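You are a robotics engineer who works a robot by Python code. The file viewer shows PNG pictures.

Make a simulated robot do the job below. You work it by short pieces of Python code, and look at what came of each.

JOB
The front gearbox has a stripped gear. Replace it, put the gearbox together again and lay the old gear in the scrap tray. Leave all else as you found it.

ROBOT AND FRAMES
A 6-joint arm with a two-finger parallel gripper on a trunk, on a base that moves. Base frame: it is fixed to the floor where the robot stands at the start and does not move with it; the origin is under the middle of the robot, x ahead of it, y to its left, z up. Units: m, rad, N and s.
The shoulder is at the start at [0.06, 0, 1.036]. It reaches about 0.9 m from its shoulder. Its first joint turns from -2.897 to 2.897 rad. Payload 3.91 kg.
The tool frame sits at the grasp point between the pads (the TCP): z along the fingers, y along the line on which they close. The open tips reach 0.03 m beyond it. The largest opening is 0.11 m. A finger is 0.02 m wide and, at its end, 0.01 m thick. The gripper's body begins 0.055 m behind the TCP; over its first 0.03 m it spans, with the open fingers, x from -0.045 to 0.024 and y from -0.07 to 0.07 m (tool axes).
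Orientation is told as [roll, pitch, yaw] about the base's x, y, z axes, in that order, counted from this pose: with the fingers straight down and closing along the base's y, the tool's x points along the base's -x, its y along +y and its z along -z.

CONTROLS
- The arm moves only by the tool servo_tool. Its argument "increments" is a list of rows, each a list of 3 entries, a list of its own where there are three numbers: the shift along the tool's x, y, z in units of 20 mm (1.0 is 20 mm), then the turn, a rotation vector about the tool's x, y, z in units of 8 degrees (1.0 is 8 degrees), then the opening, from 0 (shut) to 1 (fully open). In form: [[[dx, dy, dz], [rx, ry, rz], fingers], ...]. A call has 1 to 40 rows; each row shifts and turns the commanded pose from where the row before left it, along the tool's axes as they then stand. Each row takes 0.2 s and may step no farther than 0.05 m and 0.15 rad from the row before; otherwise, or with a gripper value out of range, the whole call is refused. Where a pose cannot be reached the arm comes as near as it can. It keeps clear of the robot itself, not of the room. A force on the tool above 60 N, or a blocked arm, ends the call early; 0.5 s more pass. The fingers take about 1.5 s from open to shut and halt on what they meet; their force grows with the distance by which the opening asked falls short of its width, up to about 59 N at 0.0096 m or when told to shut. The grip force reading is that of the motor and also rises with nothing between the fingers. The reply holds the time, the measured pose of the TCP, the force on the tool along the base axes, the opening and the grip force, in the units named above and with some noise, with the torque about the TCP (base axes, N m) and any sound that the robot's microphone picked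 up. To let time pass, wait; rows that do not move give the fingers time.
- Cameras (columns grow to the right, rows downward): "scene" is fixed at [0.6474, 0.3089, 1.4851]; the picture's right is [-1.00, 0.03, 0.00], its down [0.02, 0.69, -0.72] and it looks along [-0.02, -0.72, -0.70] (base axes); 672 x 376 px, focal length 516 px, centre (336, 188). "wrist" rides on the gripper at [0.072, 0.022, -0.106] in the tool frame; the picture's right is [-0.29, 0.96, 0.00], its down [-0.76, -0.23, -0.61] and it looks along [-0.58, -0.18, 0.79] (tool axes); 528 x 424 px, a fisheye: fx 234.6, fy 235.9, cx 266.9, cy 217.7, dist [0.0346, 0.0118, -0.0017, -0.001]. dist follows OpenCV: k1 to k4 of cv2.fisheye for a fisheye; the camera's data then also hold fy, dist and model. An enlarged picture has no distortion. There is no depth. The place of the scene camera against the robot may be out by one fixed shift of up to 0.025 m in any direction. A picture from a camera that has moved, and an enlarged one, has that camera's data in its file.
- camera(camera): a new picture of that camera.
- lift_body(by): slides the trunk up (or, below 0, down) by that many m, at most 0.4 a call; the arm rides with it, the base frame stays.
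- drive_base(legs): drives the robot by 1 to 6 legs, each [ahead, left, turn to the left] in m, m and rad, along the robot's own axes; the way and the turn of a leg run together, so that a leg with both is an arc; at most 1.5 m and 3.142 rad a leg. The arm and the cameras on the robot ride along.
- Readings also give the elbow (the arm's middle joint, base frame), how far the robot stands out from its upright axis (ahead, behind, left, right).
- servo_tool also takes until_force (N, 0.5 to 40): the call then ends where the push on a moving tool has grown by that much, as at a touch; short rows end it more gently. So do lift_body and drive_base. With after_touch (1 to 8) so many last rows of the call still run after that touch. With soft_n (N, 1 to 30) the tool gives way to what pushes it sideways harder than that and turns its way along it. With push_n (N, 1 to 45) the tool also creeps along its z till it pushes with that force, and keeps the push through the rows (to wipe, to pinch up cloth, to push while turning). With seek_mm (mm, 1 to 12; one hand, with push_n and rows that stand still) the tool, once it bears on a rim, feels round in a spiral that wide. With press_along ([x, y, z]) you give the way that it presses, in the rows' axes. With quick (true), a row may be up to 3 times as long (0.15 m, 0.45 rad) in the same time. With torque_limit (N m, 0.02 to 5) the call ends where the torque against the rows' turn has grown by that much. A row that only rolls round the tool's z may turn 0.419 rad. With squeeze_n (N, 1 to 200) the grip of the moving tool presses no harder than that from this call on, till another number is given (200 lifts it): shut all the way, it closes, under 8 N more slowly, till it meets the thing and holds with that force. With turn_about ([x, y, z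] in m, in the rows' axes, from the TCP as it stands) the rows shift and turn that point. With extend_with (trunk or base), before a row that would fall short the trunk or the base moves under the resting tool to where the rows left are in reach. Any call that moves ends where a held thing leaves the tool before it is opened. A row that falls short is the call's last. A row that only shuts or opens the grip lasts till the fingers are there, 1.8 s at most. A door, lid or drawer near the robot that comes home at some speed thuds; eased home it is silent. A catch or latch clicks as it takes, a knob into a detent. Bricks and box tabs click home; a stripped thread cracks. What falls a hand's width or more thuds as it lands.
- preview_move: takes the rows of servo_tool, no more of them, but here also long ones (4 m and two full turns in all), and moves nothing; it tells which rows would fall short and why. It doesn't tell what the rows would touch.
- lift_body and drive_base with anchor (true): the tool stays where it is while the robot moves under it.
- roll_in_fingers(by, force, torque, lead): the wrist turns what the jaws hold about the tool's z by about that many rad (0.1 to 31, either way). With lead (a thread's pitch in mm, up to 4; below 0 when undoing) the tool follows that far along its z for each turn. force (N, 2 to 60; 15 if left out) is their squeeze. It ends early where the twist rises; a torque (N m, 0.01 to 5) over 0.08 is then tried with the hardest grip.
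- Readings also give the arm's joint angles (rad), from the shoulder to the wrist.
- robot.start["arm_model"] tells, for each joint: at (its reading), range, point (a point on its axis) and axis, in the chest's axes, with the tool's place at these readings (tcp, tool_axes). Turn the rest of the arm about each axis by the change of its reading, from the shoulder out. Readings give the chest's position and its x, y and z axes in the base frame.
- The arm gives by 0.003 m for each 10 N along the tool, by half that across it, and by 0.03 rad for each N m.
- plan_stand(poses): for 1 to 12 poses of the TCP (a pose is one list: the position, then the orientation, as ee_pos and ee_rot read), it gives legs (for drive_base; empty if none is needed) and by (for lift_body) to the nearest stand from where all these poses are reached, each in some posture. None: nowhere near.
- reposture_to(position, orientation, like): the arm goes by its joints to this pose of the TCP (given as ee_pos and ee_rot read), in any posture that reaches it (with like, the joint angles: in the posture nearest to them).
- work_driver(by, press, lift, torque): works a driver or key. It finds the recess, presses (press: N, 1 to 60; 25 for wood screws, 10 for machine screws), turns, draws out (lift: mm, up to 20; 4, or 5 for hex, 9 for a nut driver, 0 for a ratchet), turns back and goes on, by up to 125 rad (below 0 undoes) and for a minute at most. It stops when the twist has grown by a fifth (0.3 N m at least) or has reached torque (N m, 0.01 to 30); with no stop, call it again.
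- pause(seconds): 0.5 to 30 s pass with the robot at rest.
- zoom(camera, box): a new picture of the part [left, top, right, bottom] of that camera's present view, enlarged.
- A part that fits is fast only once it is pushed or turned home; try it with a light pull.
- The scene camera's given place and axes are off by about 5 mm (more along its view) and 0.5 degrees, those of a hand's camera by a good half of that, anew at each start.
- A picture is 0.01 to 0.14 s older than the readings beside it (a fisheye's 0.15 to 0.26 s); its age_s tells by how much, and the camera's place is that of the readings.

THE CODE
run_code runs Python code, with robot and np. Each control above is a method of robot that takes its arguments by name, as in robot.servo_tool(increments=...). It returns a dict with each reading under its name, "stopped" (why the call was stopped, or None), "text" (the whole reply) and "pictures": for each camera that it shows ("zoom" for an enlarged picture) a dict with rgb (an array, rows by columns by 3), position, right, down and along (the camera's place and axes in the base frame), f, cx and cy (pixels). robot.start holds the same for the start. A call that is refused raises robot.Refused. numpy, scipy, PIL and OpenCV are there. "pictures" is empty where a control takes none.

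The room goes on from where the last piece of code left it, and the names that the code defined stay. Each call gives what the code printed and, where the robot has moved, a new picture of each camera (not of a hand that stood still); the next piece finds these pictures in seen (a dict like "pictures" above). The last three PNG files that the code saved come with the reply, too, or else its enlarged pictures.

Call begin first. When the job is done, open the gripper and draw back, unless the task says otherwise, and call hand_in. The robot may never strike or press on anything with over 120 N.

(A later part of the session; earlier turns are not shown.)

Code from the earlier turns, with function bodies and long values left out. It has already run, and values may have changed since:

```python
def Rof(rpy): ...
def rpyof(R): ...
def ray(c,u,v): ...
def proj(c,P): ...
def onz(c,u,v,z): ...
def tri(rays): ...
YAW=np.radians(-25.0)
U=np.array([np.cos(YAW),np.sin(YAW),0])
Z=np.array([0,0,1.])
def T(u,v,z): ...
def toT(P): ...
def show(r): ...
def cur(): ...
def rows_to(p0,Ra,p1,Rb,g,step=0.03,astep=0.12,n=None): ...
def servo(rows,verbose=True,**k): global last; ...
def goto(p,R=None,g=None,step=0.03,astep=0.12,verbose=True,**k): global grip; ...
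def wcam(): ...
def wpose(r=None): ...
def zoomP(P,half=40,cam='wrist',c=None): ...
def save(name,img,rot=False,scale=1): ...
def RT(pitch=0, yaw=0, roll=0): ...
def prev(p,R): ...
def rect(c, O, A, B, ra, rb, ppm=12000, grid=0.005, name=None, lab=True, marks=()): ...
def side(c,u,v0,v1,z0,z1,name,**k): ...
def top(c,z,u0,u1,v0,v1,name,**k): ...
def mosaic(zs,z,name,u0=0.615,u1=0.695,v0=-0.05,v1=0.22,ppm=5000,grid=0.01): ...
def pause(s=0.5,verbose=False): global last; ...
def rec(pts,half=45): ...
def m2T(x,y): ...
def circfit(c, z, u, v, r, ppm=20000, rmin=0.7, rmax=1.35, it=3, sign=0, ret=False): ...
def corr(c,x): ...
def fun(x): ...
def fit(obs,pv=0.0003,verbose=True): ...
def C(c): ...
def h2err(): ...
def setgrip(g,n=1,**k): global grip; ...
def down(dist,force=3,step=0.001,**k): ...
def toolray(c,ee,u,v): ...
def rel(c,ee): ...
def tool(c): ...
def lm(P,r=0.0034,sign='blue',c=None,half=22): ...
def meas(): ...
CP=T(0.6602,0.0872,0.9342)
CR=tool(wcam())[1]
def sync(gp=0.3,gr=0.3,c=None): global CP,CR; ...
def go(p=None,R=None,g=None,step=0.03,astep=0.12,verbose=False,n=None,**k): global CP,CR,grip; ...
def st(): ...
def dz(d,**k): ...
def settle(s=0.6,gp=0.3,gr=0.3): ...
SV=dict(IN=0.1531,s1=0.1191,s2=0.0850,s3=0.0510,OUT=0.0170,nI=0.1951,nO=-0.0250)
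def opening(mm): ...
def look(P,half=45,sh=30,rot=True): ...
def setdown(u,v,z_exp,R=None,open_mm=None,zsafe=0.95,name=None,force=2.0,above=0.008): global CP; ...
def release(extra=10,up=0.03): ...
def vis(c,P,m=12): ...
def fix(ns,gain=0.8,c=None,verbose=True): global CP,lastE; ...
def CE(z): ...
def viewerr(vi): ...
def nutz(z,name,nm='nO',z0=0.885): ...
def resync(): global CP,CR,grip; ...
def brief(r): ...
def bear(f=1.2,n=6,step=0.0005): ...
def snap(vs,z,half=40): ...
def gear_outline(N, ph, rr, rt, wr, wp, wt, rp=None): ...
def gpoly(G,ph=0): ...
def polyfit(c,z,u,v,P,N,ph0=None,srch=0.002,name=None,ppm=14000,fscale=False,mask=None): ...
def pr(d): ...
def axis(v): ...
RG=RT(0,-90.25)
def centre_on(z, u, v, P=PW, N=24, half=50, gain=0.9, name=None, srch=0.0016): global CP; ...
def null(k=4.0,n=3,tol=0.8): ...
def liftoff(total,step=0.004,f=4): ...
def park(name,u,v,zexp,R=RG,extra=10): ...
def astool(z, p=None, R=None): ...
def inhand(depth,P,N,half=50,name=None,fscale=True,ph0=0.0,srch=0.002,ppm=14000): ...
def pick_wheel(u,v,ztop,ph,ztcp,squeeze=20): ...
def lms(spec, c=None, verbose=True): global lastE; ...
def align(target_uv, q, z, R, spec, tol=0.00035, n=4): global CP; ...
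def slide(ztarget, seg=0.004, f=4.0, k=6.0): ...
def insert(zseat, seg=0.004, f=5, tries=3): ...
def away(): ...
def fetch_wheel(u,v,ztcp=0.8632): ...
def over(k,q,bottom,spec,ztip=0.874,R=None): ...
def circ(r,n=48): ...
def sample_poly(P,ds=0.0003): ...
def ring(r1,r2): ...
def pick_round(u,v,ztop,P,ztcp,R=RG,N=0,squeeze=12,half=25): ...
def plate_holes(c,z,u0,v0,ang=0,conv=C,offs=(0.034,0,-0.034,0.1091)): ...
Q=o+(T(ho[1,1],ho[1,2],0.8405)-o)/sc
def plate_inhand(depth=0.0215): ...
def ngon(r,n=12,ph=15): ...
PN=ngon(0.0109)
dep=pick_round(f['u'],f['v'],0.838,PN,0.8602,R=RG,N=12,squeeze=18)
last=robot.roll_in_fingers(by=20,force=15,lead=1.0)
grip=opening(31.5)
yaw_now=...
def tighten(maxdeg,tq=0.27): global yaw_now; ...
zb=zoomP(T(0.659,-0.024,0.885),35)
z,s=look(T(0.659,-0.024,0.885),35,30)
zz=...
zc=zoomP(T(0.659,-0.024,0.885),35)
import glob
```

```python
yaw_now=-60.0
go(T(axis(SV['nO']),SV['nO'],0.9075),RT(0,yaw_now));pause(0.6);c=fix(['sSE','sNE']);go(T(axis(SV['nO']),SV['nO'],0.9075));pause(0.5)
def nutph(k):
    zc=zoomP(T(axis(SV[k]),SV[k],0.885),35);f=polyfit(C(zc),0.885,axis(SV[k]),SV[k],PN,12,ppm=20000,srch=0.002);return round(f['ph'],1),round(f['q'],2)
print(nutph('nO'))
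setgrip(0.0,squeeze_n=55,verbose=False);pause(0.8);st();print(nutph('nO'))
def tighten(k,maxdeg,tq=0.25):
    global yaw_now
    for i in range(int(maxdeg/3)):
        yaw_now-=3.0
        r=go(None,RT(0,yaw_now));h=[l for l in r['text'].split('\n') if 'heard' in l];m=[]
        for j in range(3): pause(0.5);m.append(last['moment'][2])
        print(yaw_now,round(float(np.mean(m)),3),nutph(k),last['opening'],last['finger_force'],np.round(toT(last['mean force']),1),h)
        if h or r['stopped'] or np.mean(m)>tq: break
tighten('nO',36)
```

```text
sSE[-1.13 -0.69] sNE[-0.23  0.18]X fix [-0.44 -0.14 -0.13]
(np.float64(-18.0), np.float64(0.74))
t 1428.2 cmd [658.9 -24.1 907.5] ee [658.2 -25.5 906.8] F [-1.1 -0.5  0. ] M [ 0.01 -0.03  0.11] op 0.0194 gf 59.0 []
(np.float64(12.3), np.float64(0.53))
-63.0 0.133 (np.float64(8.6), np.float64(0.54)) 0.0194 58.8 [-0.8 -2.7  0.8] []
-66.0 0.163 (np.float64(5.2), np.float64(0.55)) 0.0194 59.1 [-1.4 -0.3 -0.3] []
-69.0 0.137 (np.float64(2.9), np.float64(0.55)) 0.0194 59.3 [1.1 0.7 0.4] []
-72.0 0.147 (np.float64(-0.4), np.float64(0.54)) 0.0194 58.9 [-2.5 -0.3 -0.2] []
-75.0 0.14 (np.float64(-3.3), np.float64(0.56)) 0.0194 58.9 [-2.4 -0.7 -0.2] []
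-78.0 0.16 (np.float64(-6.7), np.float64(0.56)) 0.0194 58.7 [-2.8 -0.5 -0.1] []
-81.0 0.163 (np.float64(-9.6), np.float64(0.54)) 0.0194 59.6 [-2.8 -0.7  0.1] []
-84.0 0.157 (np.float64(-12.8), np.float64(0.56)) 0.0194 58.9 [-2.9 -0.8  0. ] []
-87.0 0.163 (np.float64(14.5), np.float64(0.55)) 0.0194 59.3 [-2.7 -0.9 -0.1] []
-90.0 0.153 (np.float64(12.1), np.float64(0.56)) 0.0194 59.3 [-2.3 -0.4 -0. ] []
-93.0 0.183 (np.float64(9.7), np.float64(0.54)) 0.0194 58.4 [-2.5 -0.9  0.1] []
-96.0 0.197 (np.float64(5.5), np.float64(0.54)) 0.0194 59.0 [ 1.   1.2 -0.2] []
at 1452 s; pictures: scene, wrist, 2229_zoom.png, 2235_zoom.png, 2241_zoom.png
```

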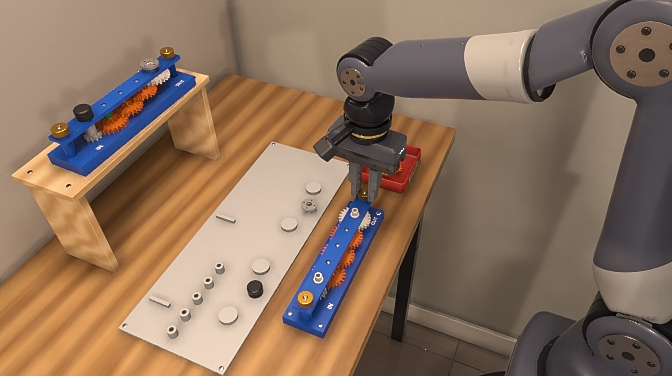

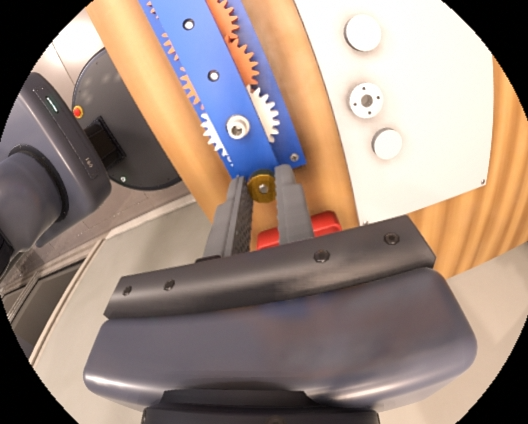

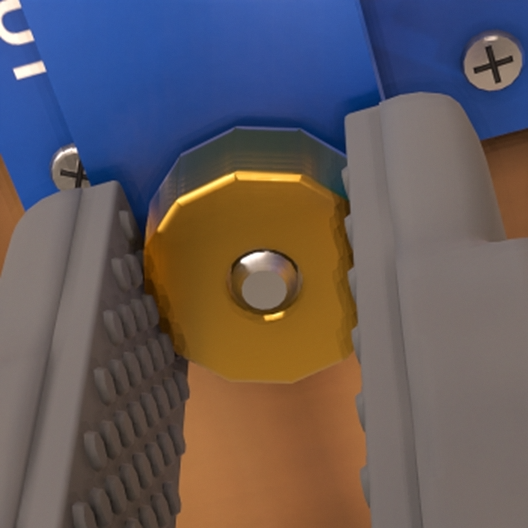

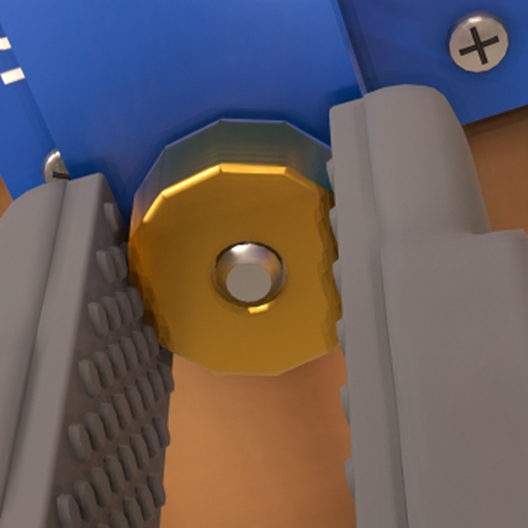

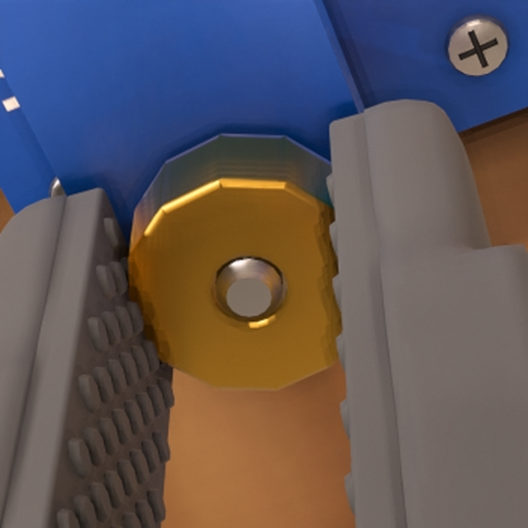

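```python
release(12,0.0);print(nutph('nO'));dz(0.02,step=0.005);go(np.r_[CP[:2],0.95],step=0.015)
pn=T(axis(SV['nI']),SV['nI'],0.9075)
go(pn+Z*0.04,RT(0,-70),g=opening(32));settle(0.5,0.4,0.4);go(pn+Z*0.015,RT(0,-70),step=0.01);pause(0.6);fix(['sSW','sNW'])
go(pn,step=0.005,until_force=4);pause(0.6);fix(['sSW','sNW']);go(pn);pause(0.6)
ph,_=nutph('nI');print(ph)
# hand yaw at which the flats were gripped before: nut phase + 7.5 (mod 15)
yaw_now=-90+ph+7.5
while yaw_now<-75: yaw_now+=15
while yaw_now>-60: yaw_now-=15
go(pn,RT(0,yaw_now));pause(0.5);print(yaw_now)
setgrip(0.0,squeeze_n=55,verbose=False);pause(0.8);st();print(nutph('nI'))
```

```text
t 1453.0 cmd [658.9 -24.1 907.5] ee [658.5 -25.4 906.9] F [-0.2  0.1 -0.1] M [ 0.    0.04 -0.02] op 0.0315 gf 0.0 []
(np.float64(5.6), np.float64(0.72))
 sSW[-0.04  0.57] sNW[-0.48  0.57] fix [-1.44 -1.15  0.12]
 sSW[0.83 1.2 ] sNW[0.33 1.17] fix [-0.1   0.15  0.44]
-3.0
-70.5
t 1464.8 cmd [659.9 194.1 907.5] ee [659.5 195.6 907.5] F [-2.5  0.7  0. ] M [ 0.01  0.05 -0.02] op 0.0204 gf 58.7 []
(np.float64(-2.4), np.float64(0.72))
at 1465 s; pictures: scene, wrist, 2261_zoom.png, 2265_zoom.png, 2271_zoom.png
```

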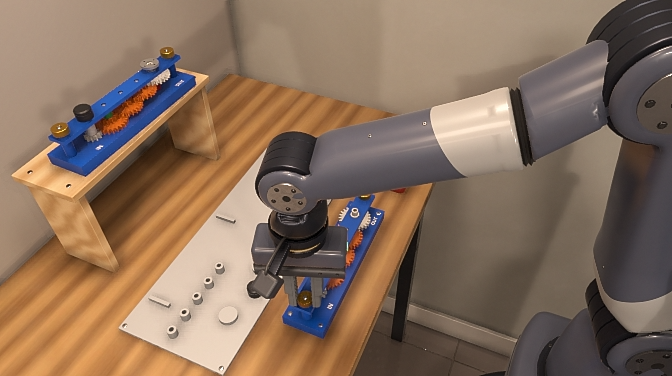

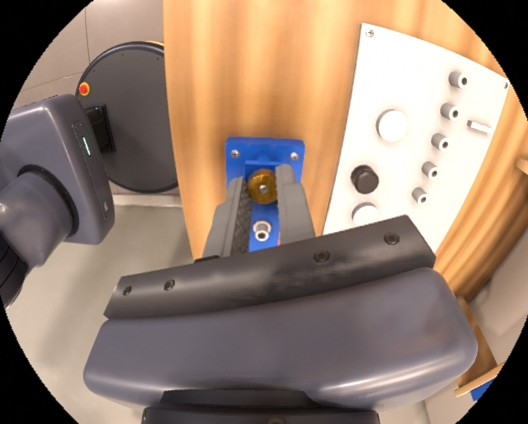

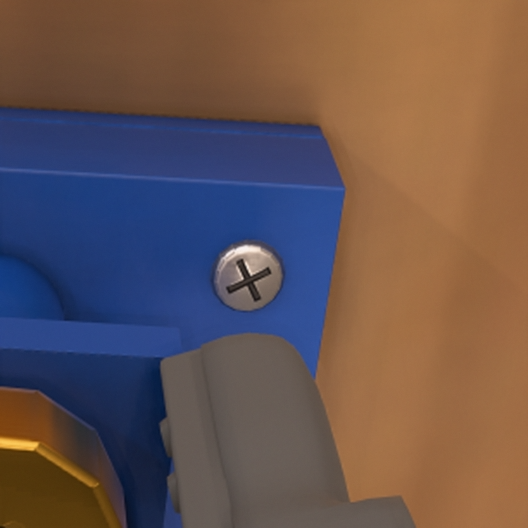

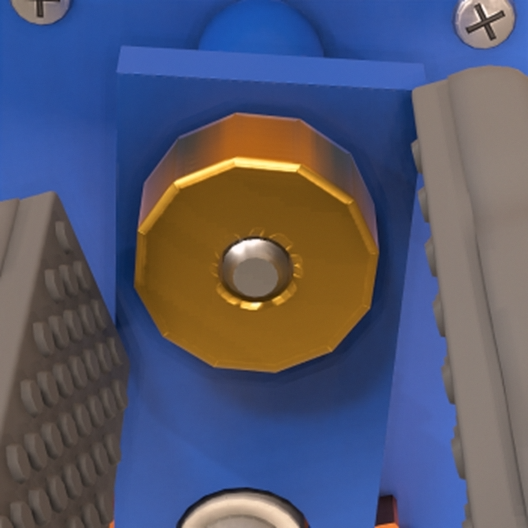

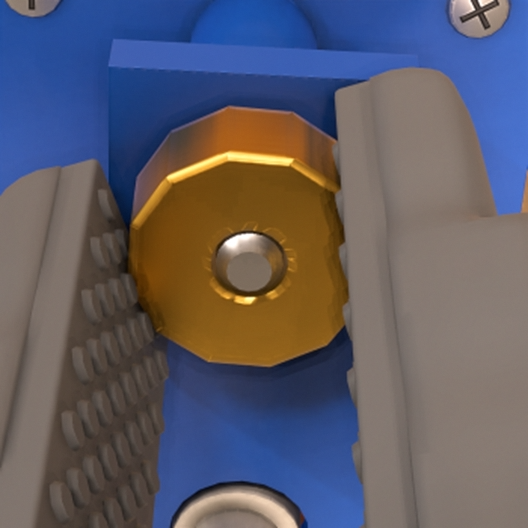

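```python
for y in (-55.5,-40.5):
    release(10,0.0);yaw_now=y;go(pn-U*0.0003,RT(0,yaw_now));pause(0.5)
    setgrip(0.0,squeeze_n=55,verbose=False);pause(0.8);st();print(nutph('nI'))
    if last['opening']<0.0198: break
tighten('nI',48,tq=0.175)
```

```text
t 1465.9 cmd [659.9 194.1 907.5] ee [660.3 195.2 907.9] F [-0.  -0.1  0.5] M [0.   0.   0.01] op 0.0302 gf 0.0 []
t 1468.8 cmd [659.6 194.1 907.5] ee [659.9 193.3 907.7] F [0.2 0.1 0.4] M [-0.01 -0.03  0.05] op 0.0205 gf 59.2 []
(np.float64(-2.9), np.float64(0.74))
t 1469.9 cmd [659.6 194.1 907.5] ee [659.5 193.5 908.2] F [ 0.5 -0.3 -0.1] M [ 0.03  0.03 -0.04] op 0.0305 gf 0.1 []
t 1472.9 cmd [659.6 194.1 907.5] ee [660.  193.9 907.9] F [-0.1  0.5 -0.1] M [0.03 0.   0.04] op 0.0191 gf 59.6 []
(np.float64(-2.5), np.float64(0.66))
-43.5 0.117 (np.float64(-4.7), np.float64(0.63)) 0.0191 58.7 [0.3 2.9 1.9] []
-46.5 0.087 (np.float64(-8.2), np.float64(0.67)) 0.0191 58.6 [0.4 2.2 1.5] []
-49.5 0.113 (np.float64(-11.2), np.float64(0.65)) 0.0191 59.1 [ 0.1  2.8 -0.2] []
-52.5 0.133 (np.float64(-13.5), np.float64(0.62)) 0.0191 59.7 [0.1 2.9 1.4] []
-55.5 0.147 (np.float64(12.7), np.float64(0.61)) 0.0191 59.1 [0.6 2.9 1.6] []
-58.5 0.147 (np.float64(11.1), np.float64(0.63)) 0.0191 59.3 [0.5 2.7 1.9] []
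-61.5 0.103 (np.float64(7.4), np.float64(0.67)) 0.0191 58.6 [ 0.7  3.  -0.3] []
-64.5 0.12 (np.float64(4.5), np.float64(0.63)) 0.0191 58.7 [0.5 2.8 0.2] []
-67.5 0.127 (np.float64(2.4), np.float64(0.67)) 0.0191 59.5 [0.6 2.9 1.6] []
-70.5 0.137 (np.float64(-1.1), np.float64(0.65)) 0.0191 59.3 [0.1 2.8 1.7] []
-73.5 0.13 (np.float64(-3.9), np.float64(0.65)) 0.0191 58.6 [0.5 3.1 1.8] []
-76.5 0.157 (np.float64(-6.3), np.float64(0.66)) 0.0191 58.9 [0.7 2.7 1.8] []
-79.5 0.143 (np.float64(-9.4), np.float64(0.61)) 0.0191 59.0 [0.  3.5 1.5] []
-82.5 0.163 (np.float64(-12.6), np.float64(0.64)) 0.0191 58.7 [-0.1  2.5  1.7] []
-85.5 0.177 (np.float64(-15.0), np.float64(0.66)) 0.0195 58.6 [0.6 3.  1.2] []
at 1503 s; pictures: scene, wrist, 2366_zoom.png, 2372_zoom.png, 2378_zoom.png
```

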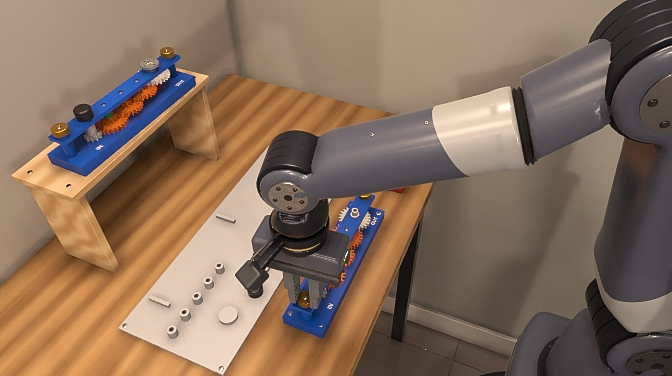

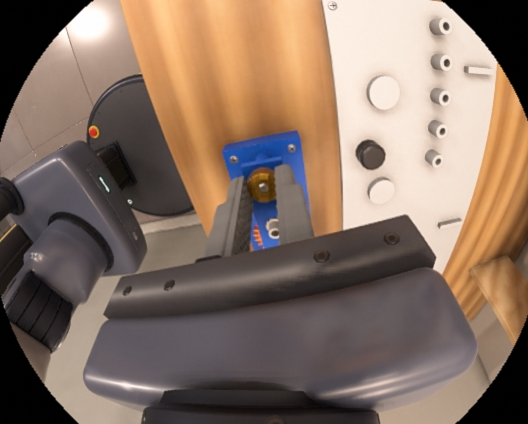

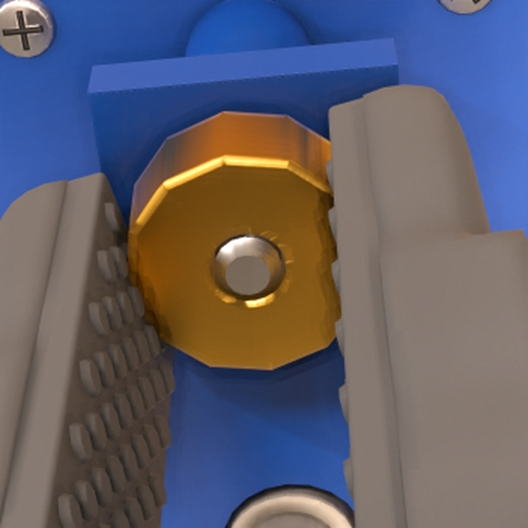

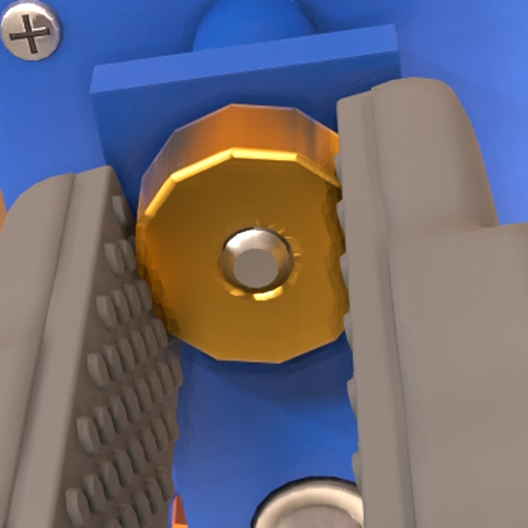

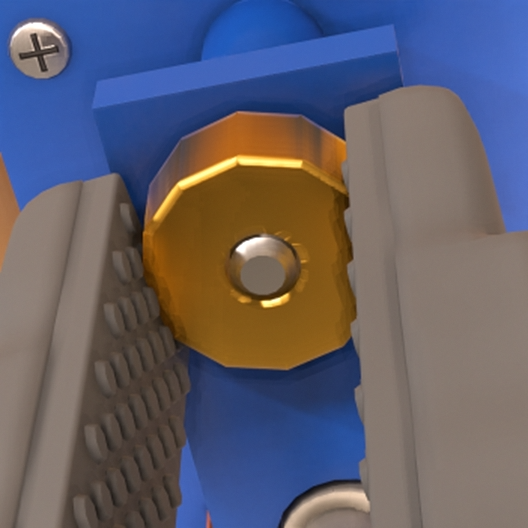

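```python
release(12,0.0);dz(0.02,step=0.005,squeeze_n=25);go(np.r_[CP[:2],0.95],RG,step=0.015);settle(0.6,0.5,0.5)
PF=ring(0.0051,0.01395)
go(T(0.7515,-0.005,0.95),RG,g=opening(40));go(T(0.7515,-0.005,0.885),RG,step=0.015);c=settle(0.6,0.5,0.4)
z=C(zoomP(T(0.7515,-0.005,0.8385),30,c=c));f=polyfit(z,0.8385,0.7515,-0.005,PF,0,ppm=20000,srch=0.0032,name='a0.png');pr(f)
print(circfit(z,0.8385,f['u'],f['v'],0.0051,sign=0),circfit(z,0.8385,f['u'],f['v'],0.014,sign=0,rmin=0.9,rmax=1.1,it=1))
assert f['q']>0.45
dep=pick_round(f['u'],f['v'],0.8385,PF,0.8605,R=RG,N=0,squeeze=40,half=32)
qf,_=inhand(dep,PF,0,half=32,name='a1.png',fscale=False,ppm=20000)
DOTS=[(0.0099,0),(-0.0099,0),(0,0.0099),(0,-0.0099)]
c=wcam();pn_=T(0.66,0.1,0.9);Rn=RT(0,-90);zz=astool(zoomP(tool(c)[0]-Z*dep,32,c=c),pn_,Rn);Q=toT(pn_+Rn@qf)
ds=np.array([circfit(zz,Q[2],Q[0]+a,Q[1]+b,0.00132,sign=1) for a,b in DOTS]);print(ds*1000, ds[:,:2].mean(0)*1000,Q*1000,(ds[0,0]-ds[1,0]),(ds[2,1]-ds[3,1]))
```

```text
t 1504.0 cmd [659.6 194.1 907.5] ee [660.5 193.3 907.6] F [ 0.2  0.2 -0. ] M [-0.03  0.01 -0.02] op 0.0314 gf 0.2 []
{'u': 752.41, 'v': -4.406, 'ph': 0.868, 'sc': 1.0, 'q': 0.391}
(np.float64(0.7524321073976957), np.float64(-0.004648822149066662), np.float64(0.005111368789030615), np.float64(1.4200125201261383e-05)) (np.float64(0.7524577246736929), np.float64(-0.004575282869076342), np.float64(0.013713868026867049), np.float64(3.7719088145542056e-05))
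Traceback (most recent call last):
  File "code100", line 7, in <module>
    assert f['q']>0.45
           ^^^^^^^^^^^
AssertionError
at 1511 s; pictures: scene, wrist, a0.png
```

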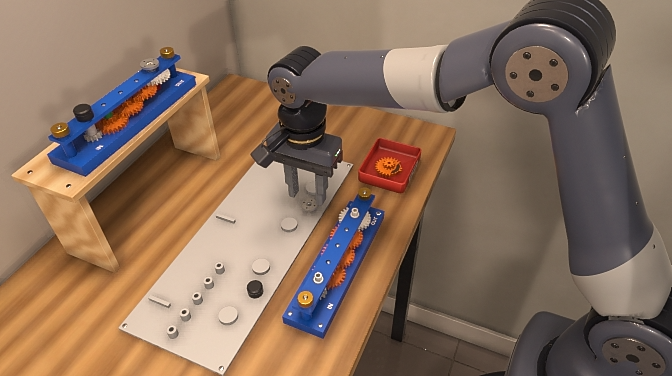

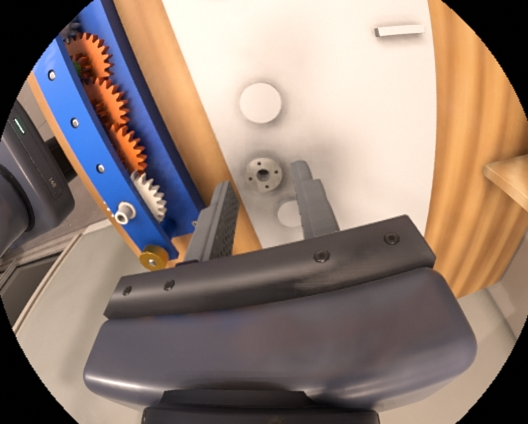

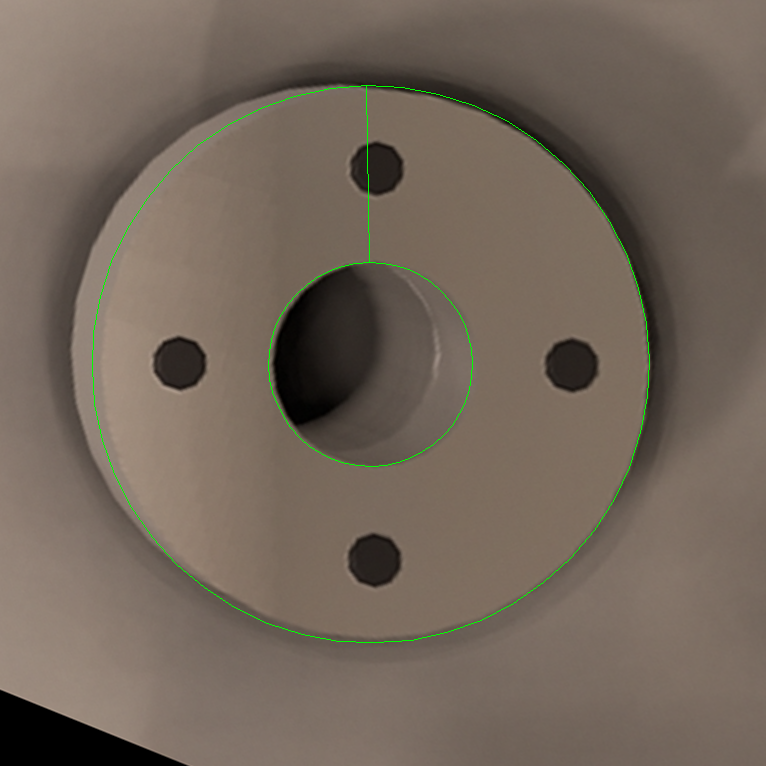

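```python
PF=ring(0.00515,0.0138)
dep=pick_round(0.7523,-0.0052,0.8375,PF,0.8605,R=RG,N=0,squeeze=40,half=32)
qf,_=inhand(dep,PF,0,half=32,name='a2.png',fscale=False,ppm=20000)
DOTS=[(0.0099,0),(-0.0099,0),(0,0.0099),(0,-0.0099)]
c=wcam();pn_=T(0.66,0.1,0.9);Rn=RT(0,-90);zz=astool(zoomP(tool(c)[0]-Z*dep,32,c=c),pn_,Rn);Q=toT(pn_+Rn@qf)
ds=np.array([circfit(zz,Q[2],Q[0]+a,Q[1]+b,0.00132,sign=1,rmin=0.5,rmax=1.6) for a,b in DOTS]);print(ds*1000)
sc=((ds[0,0]-ds[1,0])+(ds[2,1]-ds[3,1]))/2/0.01985;o=zz['position'];m=ds[:,:2].mean(0);Q=o+(T(m[0],m[1],Q[2])-o)/sc;qf2=Rn.T@(Q-pn_);print(sc,qf2*1000)
if np.abs(qf2-qf).max()<0.0015: qf=(qf+2*qf2)/3
go(np.r_[CP[:2],0.95],step=0.02)
over('OUT',qf,qf[2]+0.011,['h3','h2','WOUT'],ztip=0.8835,R=RT(0,-90))
z,s=look(T(0.659,0.017,0.887),35,30)
```

```text
{'u': 751.363, 'v': -5.933, 'ph': -0.481, 'sc': 1.0, 'q': 0.523}
fix [1.03 0.86 0.04]
t 1514.1 cmd [752.3  -5.2 860.5] ee [750.4  -6.1 861.2] F [ 0.   0.2 -0.1] M [ 0.03  0.01 -0.01] op 0.0407 gf 0.0 []
{'u': 752.144, 'v': -5.767, 'ph': 1.252, 'sc': 1.0, 'q': 0.628}
fix [-1.37  0.05 -0.27]
t 1517.1 cmd [752.3  -5.2 860.5] ee [752.8  -6.3 862.5] F [ 0.  -0.   0.1] M [0.01 0.   0.  ] op 0.0267 gf 34.3 []
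t 1519.8 cmd [752.3  -5.2 894.5] ee [751.9  -7.  895.8] F [-0.3  0.2  0.1] M [-0.    0.01  0.02] op 0.0267 gf 34.5 []
depth of top 0.024089430789523747
in hand (tool mm) [-1.1  -0.21 24.09] phase 0.52 q 0.28
[[669.8544  98.6857   1.3533   0.0138]
 [649.8126  98.6427   1.3514   0.0144]
 [659.8403 108.6896   1.3528   0.0145]
 [659.8312  88.6355   1.3499   0.0142]]
1.0099728102631742 [-0.6088  0.0735 22.778 ]
 h3[-1.33  0.15]X; h2[-1.17  0.02]X; [ph 0.18 q 0.34] WOUT[-2.51 -1.1 ]X;
  off by [-2.08 -2.53] z 934.0 rot [0.02 0.06 0.05]
 h3[-1.45 -0.08]; h2[-1.22 -0.07]; [ph 0.20 q 0.35] WOUT[-1.14 -0.39]X;
  off by [2.   0.88] z 933.7 rot [-0.02  0.08  0.02]
 h3[1.1  1.42]; h2[1.34 1.48]; [ph 0.06 q 0.27] WOUT[1.37 1.14]X;
  off by [2.64 0.24] z 921.1 rot [-0.01  0.01  0.03]
 h3[-0.34 -0.2 ]; h2[-0.07 -0.12]; [ph 0.05 q 0.28] WOUT[-0.06 -0.53]X;
  off by [ 0.36 -0.73] z 920.7 rot [ 0.   -0.05 -0.05]
 h3[-0.96  1.16]; h2[-0.75  1.16]; [ph 0.15 q 0.29] WOUT[-0.65  0.93]X;
  off by [0.01 0.28] z 920.5 rot [ 0.08 -0.01  0.04]
at 1530 s; pictures: scene, wrist, a2.png, a0.png, a1.png
```

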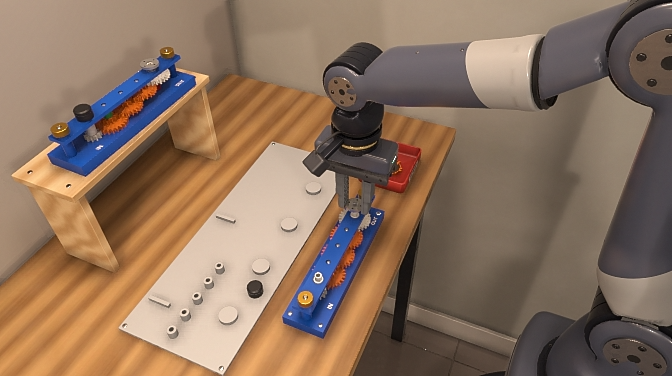

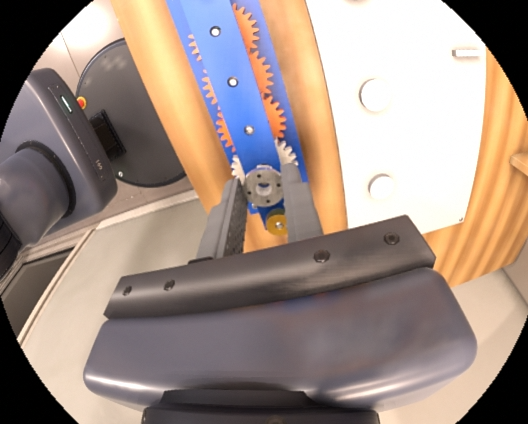

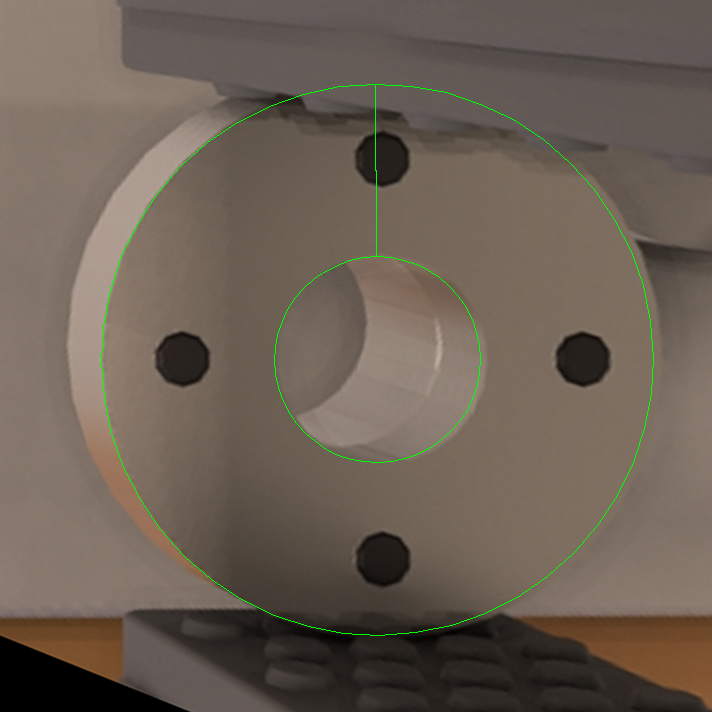

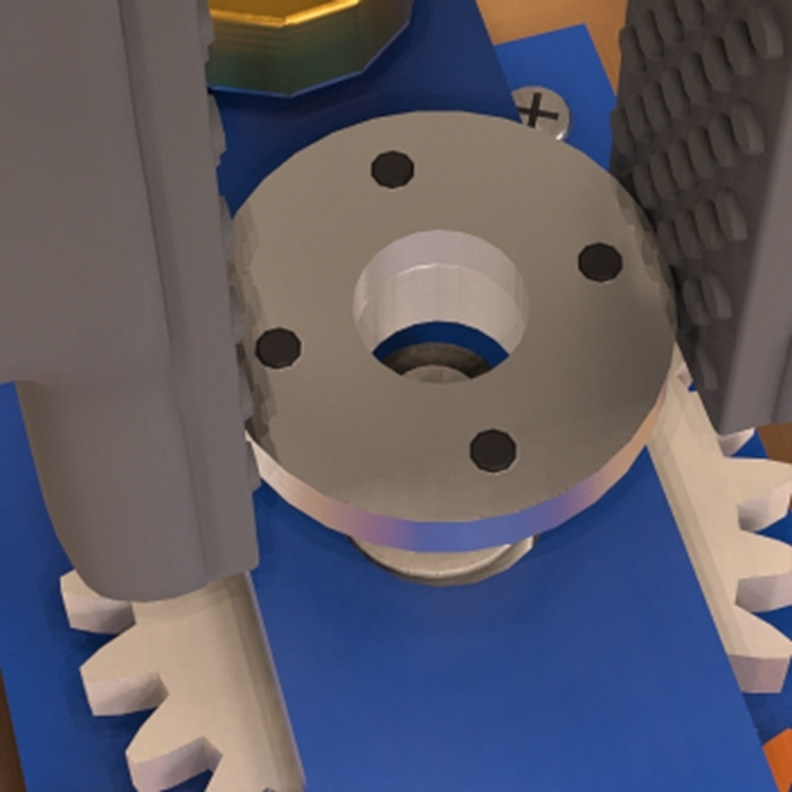

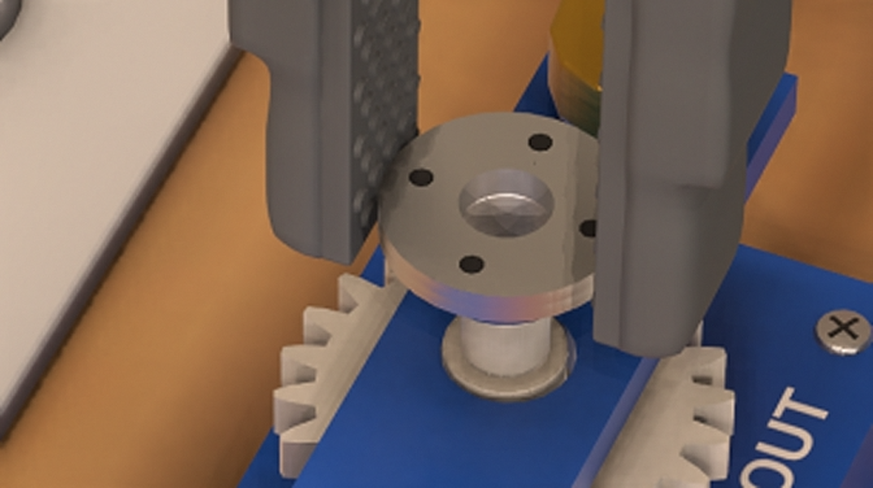

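```python
ok=slide(0.910,seg=0.002,f=4);print(ok)
z,s=look(T(0.659,0.017,0.885),35,30);print(toT(tool(z)[0]))
```

```text
t 1531.2 cmd [657.8  18.9 917.7] ee [659.   18.4 919.1] F [-0.3 -0.   0.1] M [ 0.   -0.01 -0.02] op 0.0267 gf 34.3 []
t 1532.5 cmd [657.8  18.9 915.7] ee [659.3  18.7 914.4] F [-0.3 -0.2  0.3] M [-0.01 -0.04 -0.03] op 0.0267 gf 34.6 []
t 1534.0 cmd [657.8  18.9 915.7] ee [658.   16.9 915.7] F [ 0.7 -0.7  1.7] M [-0.01  0.    0.02] op 0.0267 gf 34.7 ["stopped in row 3: the force on the tool changed by as much as was asked; the commanded pose now lies on the row's line, as far along as the tool got"]
t 1534.5 cmd [657.8  18.9 915.7] ee [657.9  16.8 915.7] F [ 0.4 -0.1  1.8] M [ 0.02 -0.02  0.  ] op 0.0267 gf 34.5 []
False
[0.6589 0.0195 0.917 ]
at 1534 s; pictures: scene, wrist, a0.png, a1.png
```

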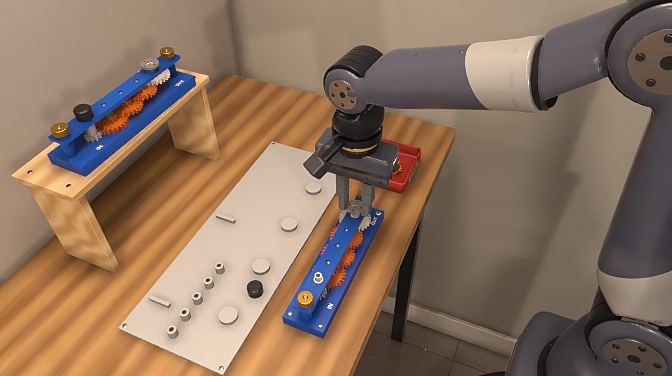

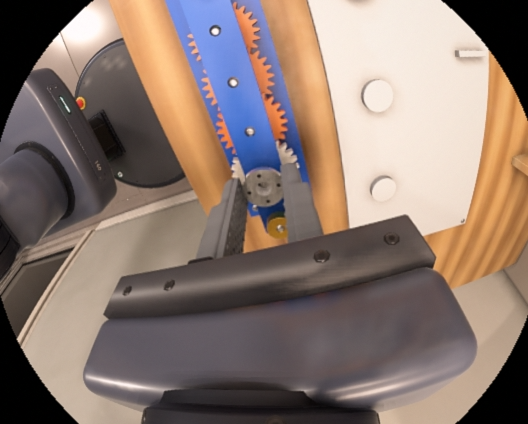

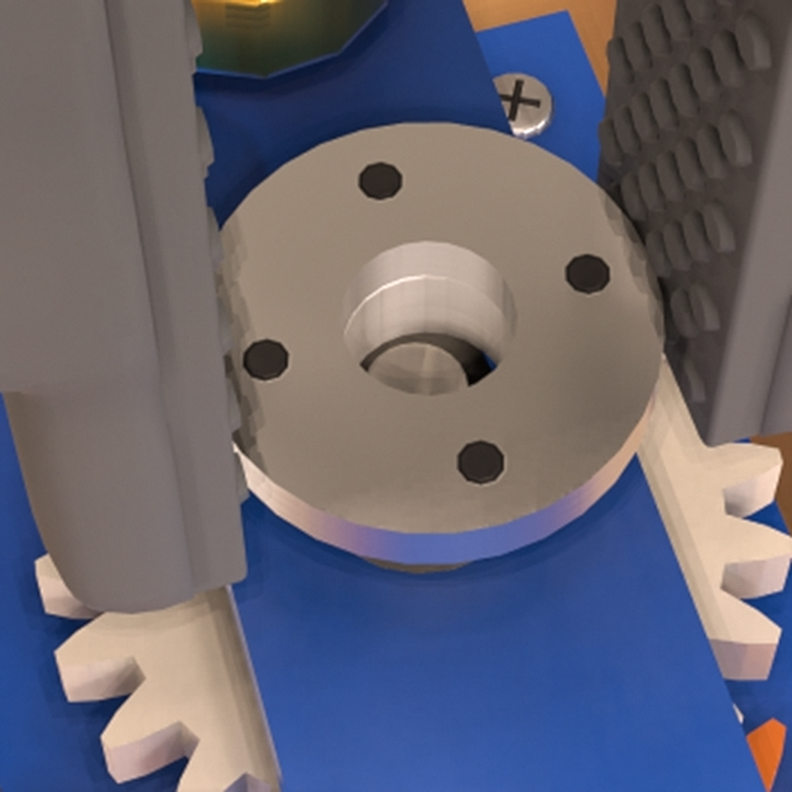

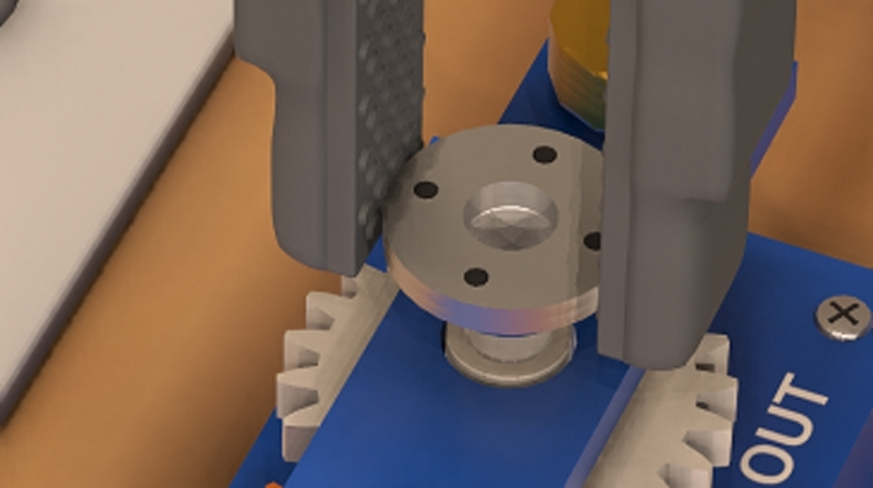

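```python
zz=astool(zoomP(tool(wcam())[0]-Z*0.03,20),pn_,Rn);Q=toT(pn_+Rn@qf2)
zc_=0.9-qf2[2]-0.0105
top(zz,zc_,Q[0]-0.009,Q[0]+0.009,Q[1]-0.009,Q[1]+0.009,'a0.png',ppm=45000,grid=0.001,marks=[(Q[1],Q[0],0.00515),(Q[1],Q[0],0.0032)]);
align((axis(SV['OUT']),SV['OUT']),qf2,CP[2],RT(0,-90),['h3','h2','WOUT','sSE'],n=0);
```

```text
h3[0.33 1.07]; h2[0.56 1.1 ]; [ph -0.05 q 0.27] WOUT[0.3  0.61]X; sSE[ 0.27 -0.04]X;
  off by [-0.61  0.74] z 917.0 rot [-0.05 -0.09  0.03]
at 1535 s; pictures: scene, wrist, a0.png
```

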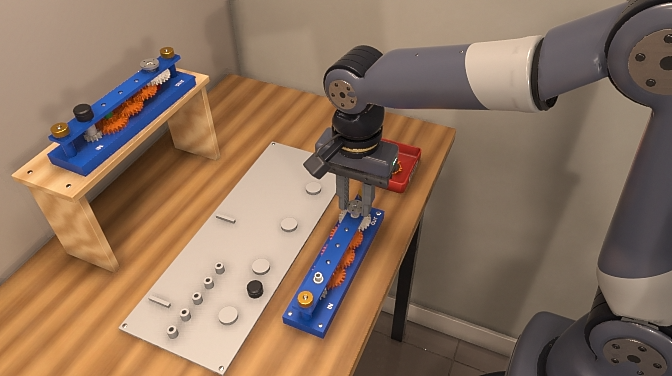

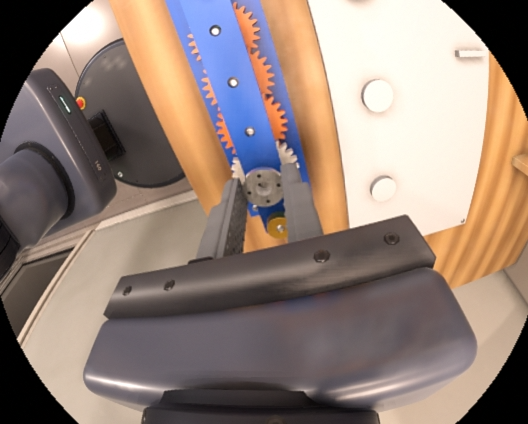

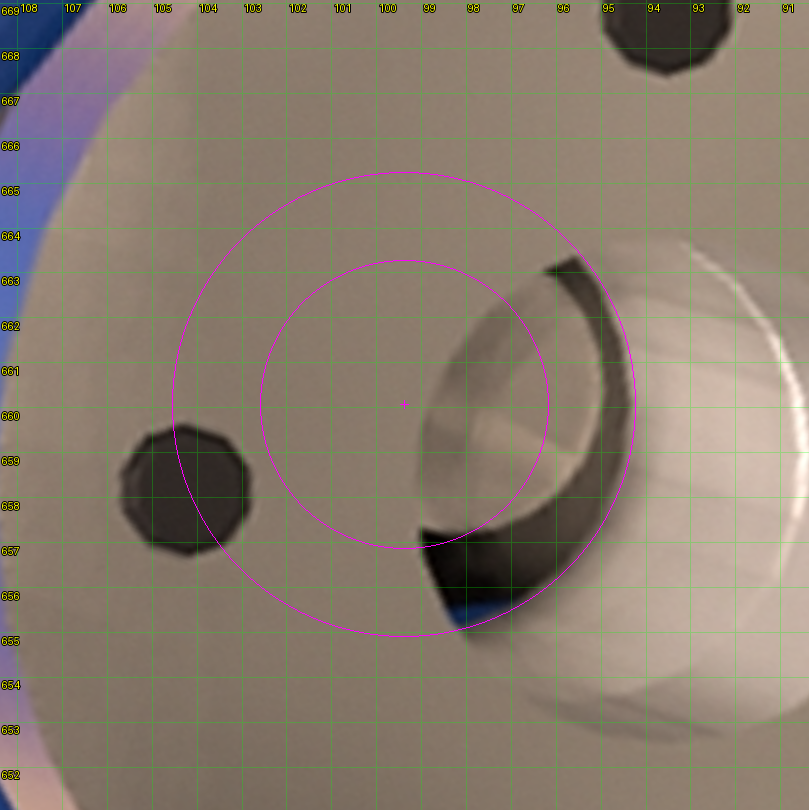

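```python
def peek(name='a0.png'):
    zz=astool(zoomP(tool(wcam())[0]-Z*0.03,20),pn_,Rn)
    top(zz,zc_,Q[0]-0.009,Q[0]+0.009,Q[1]-0.009,Q[1]+0.009,name,ppm=45000,grid=0.001,marks=[(Q[1],Q[0],0.00515),(Q[1],Q[0],0.0032)])
dz(0.0012);go(CP+T(0.0005,-0.0011,0));pause(0.6);st()
align((axis(SV['OUT']),SV['OUT']),qf2,CP[2],RT(0,-90),['h3','h2'],n=0);peek('a0.png')
ok=slide(0.9135,seg=0.0017,f=4);print(ok);peek('a1.png')
```

```text
t 1536.9 cmd [658.3  17.8 916.9] ee [659.6  15.5 918.1] F [-0.  -0.1  0.1] M [-0.01 -0.    0.  ] op 0.0267 gf 34.3 []
 h3[-0.02  0.28]; h2[0.25 0.19];
  off by [ 0.23 -0.83] z 917.4 rot [ 0.01 -0.06 -0.02]
t 1538.7 cmd [658.3  17.8 915.2] ee [658.6  17.6 915. ] F [0.2 0.  0.2] M [-0.02  0.    0.  ] op 0.0267 gf 34.7 []
t 1540.0 cmd [658.3  17.8 913.5] ee [657.5  17.4 913.2] F [ 0.1 -0.3  0. ] M [-0.   -0.02 -0.01] op 0.0267 gf 34.1 []
True
at 1540 s; pictures: scene, wrist, a0.png, a1.png
```

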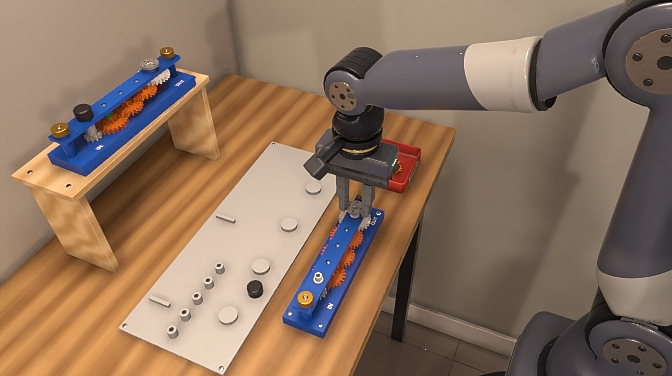

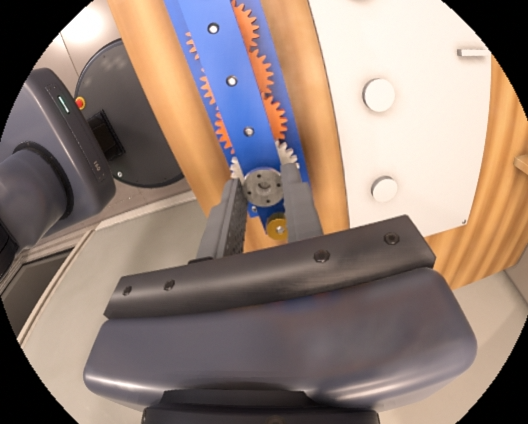

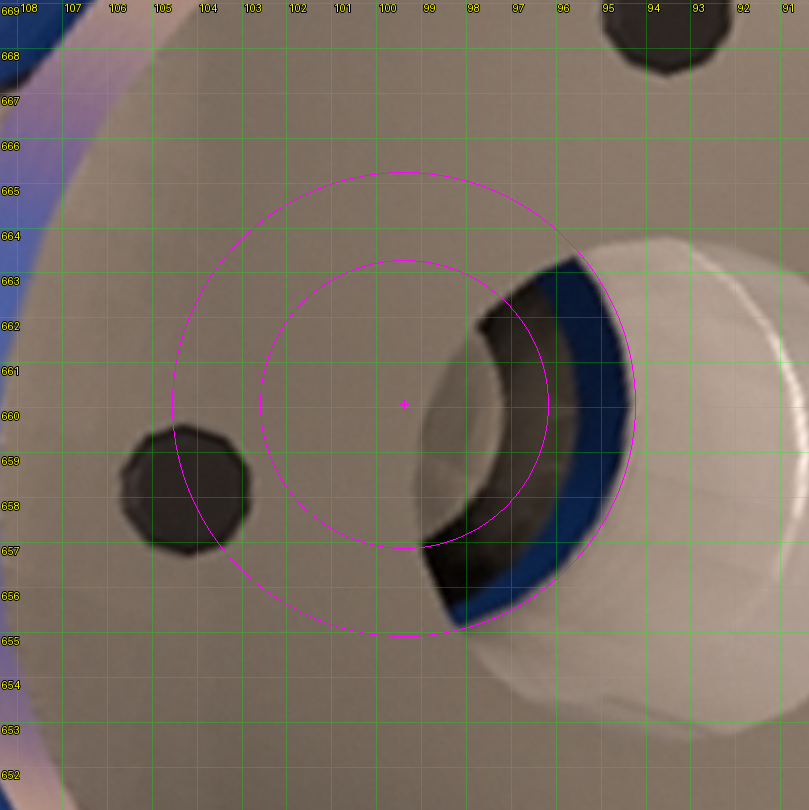

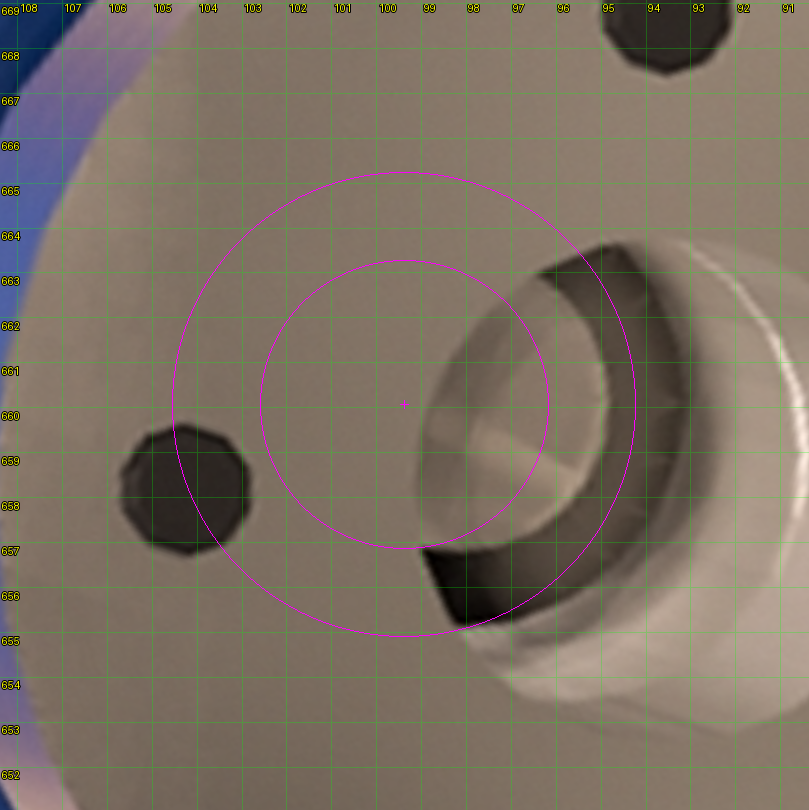

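```python
print(CP, toT(CP), grip)
```

```text
[ 0.6041 -0.2621  0.9135] [0.6583 0.0178 0.9135] 0.0
at 1540 s; pictures: none, as the robot has not moved
```

```python
pause(0.5);st()
for i in range(10):
    r=dz(-0.0008,step=0.0008,until_force=8);pause(0.5);st()
    if r['stopped']: print('stop',r['stopped'])
    if 'heard' in r['text'] or 'sound' in r['text']: print(r['text'])
    if last['mean force'][2]>4: break
```

```text
t 1540.5 cmd [658.3  17.8 913.5] ee [657.5  17.3 913.2] F [0.3 0.  0.1] M [ 0.   -0.01  0.04] op 0.0267 gf 34.4 []
t 1541.7 cmd [658.3  17.8 912.7] ee [659.5  16.7 914.4] F [ 0.  -0.2  0.2] M [ 0.02  0.01 -0.01] op 0.0267 gf 34.3 []
t 1542.8 cmd [658.3  17.8 911.9] ee [658.7  15.3 912.7] F [ 0.3  0.3 -0.2] M [-0.    0.01  0.  ] op 0.0267 gf 34.1 []
t 1543.9 cmd [658.3  17.8 911.1] ee [659.3  16.2 911.2] F [ 0.1  0.  -0.3] M [-0.01 -0.02  0.01] op 0.0267 gf 34.6 []
t 1545.0 cmd [658.3  17.8 910.3] ee [658.9  16.  910.8] F [ 0.2 -0.  -0.1] M [ 0.    0.01 -0.04] op 0.0267 gf 34.6 []
t 1546.1 cmd [658.3  17.8 909.5] ee [657.2  17.2 908.9] F [-0.   0.3 -0.2] M [ 0.   -0.01 -0.01] op 0.0267 gf 34.5 []
t 1547.3 cmd [658.3  17.8 908.7] ee [657.7  17.4 908.5] F [-0.5  0.  -0.1] M [-0.02  0.    0.03] op 0.0267 gf 34.5 []
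t 1548.4 cmd [658.3  17.8 907.9] ee [657.7  17.4 908.5] F [ 0.3  0.3 -0.1] M [-0.04 -0.04  0.02] op 0.0267 gf 34.5 []
t 1549.6 cmd [658.3  17.8 907.1] ee [657.8  16.6 906.4] F [ 0.2  0.3 -0.3] M [0.02 0.03 0.01] op 0.0267 gf 34.9 []
t 1550.8 cmd [658.3  17.8 906.3] ee [657.4  16.7 906.2] F [0.  0.7 0.8] M [ 0.04 -0.01  0.01] op 0.0267 gf 34.7 []
time: 1550.3
ee_pos: [0.6028, -0.2629, 0.906]
ee_rot: [0.0, 0.002, -2.005]
wrist_force: [-0.4, -0.5, 1.7]
moment: [0.07, -0.04, 0.02]
opening: 0.0267
finger_force: 34.2
joint angles: [0.166, 0.387, 0.0, 1.559, 0.002, 1.196, 1.408]
elbow: [0.3539, -0.0922, 1.2643]
joints allow a turn about the tool's z of: [1.571, -4.363]
trunk travel left (down, up): [-0.355, 0.235]
robot x, y, heading: [0.2067, -0.0074, -0.427]
stands out: [0.522, 0.296, 0.296, 0.296]
chest position: [0.209, -0.0083, 0.9143]
chest axes: [[0.9082, -0.4185, -0.0006], [0.4185, 0.9082, -0.0003], [0.0006, 0.0, 1.0]]
heard: snap
t 1552.1 cmd [658.3  17.8 905.5] ee [659.2  16.7 907.6] F [-0.7 -1.   3.1] M [-0.05  0.03 -0.03] op 0.0267 gf 34.5 []
at 1552 s; pictures: scene, wrist
```

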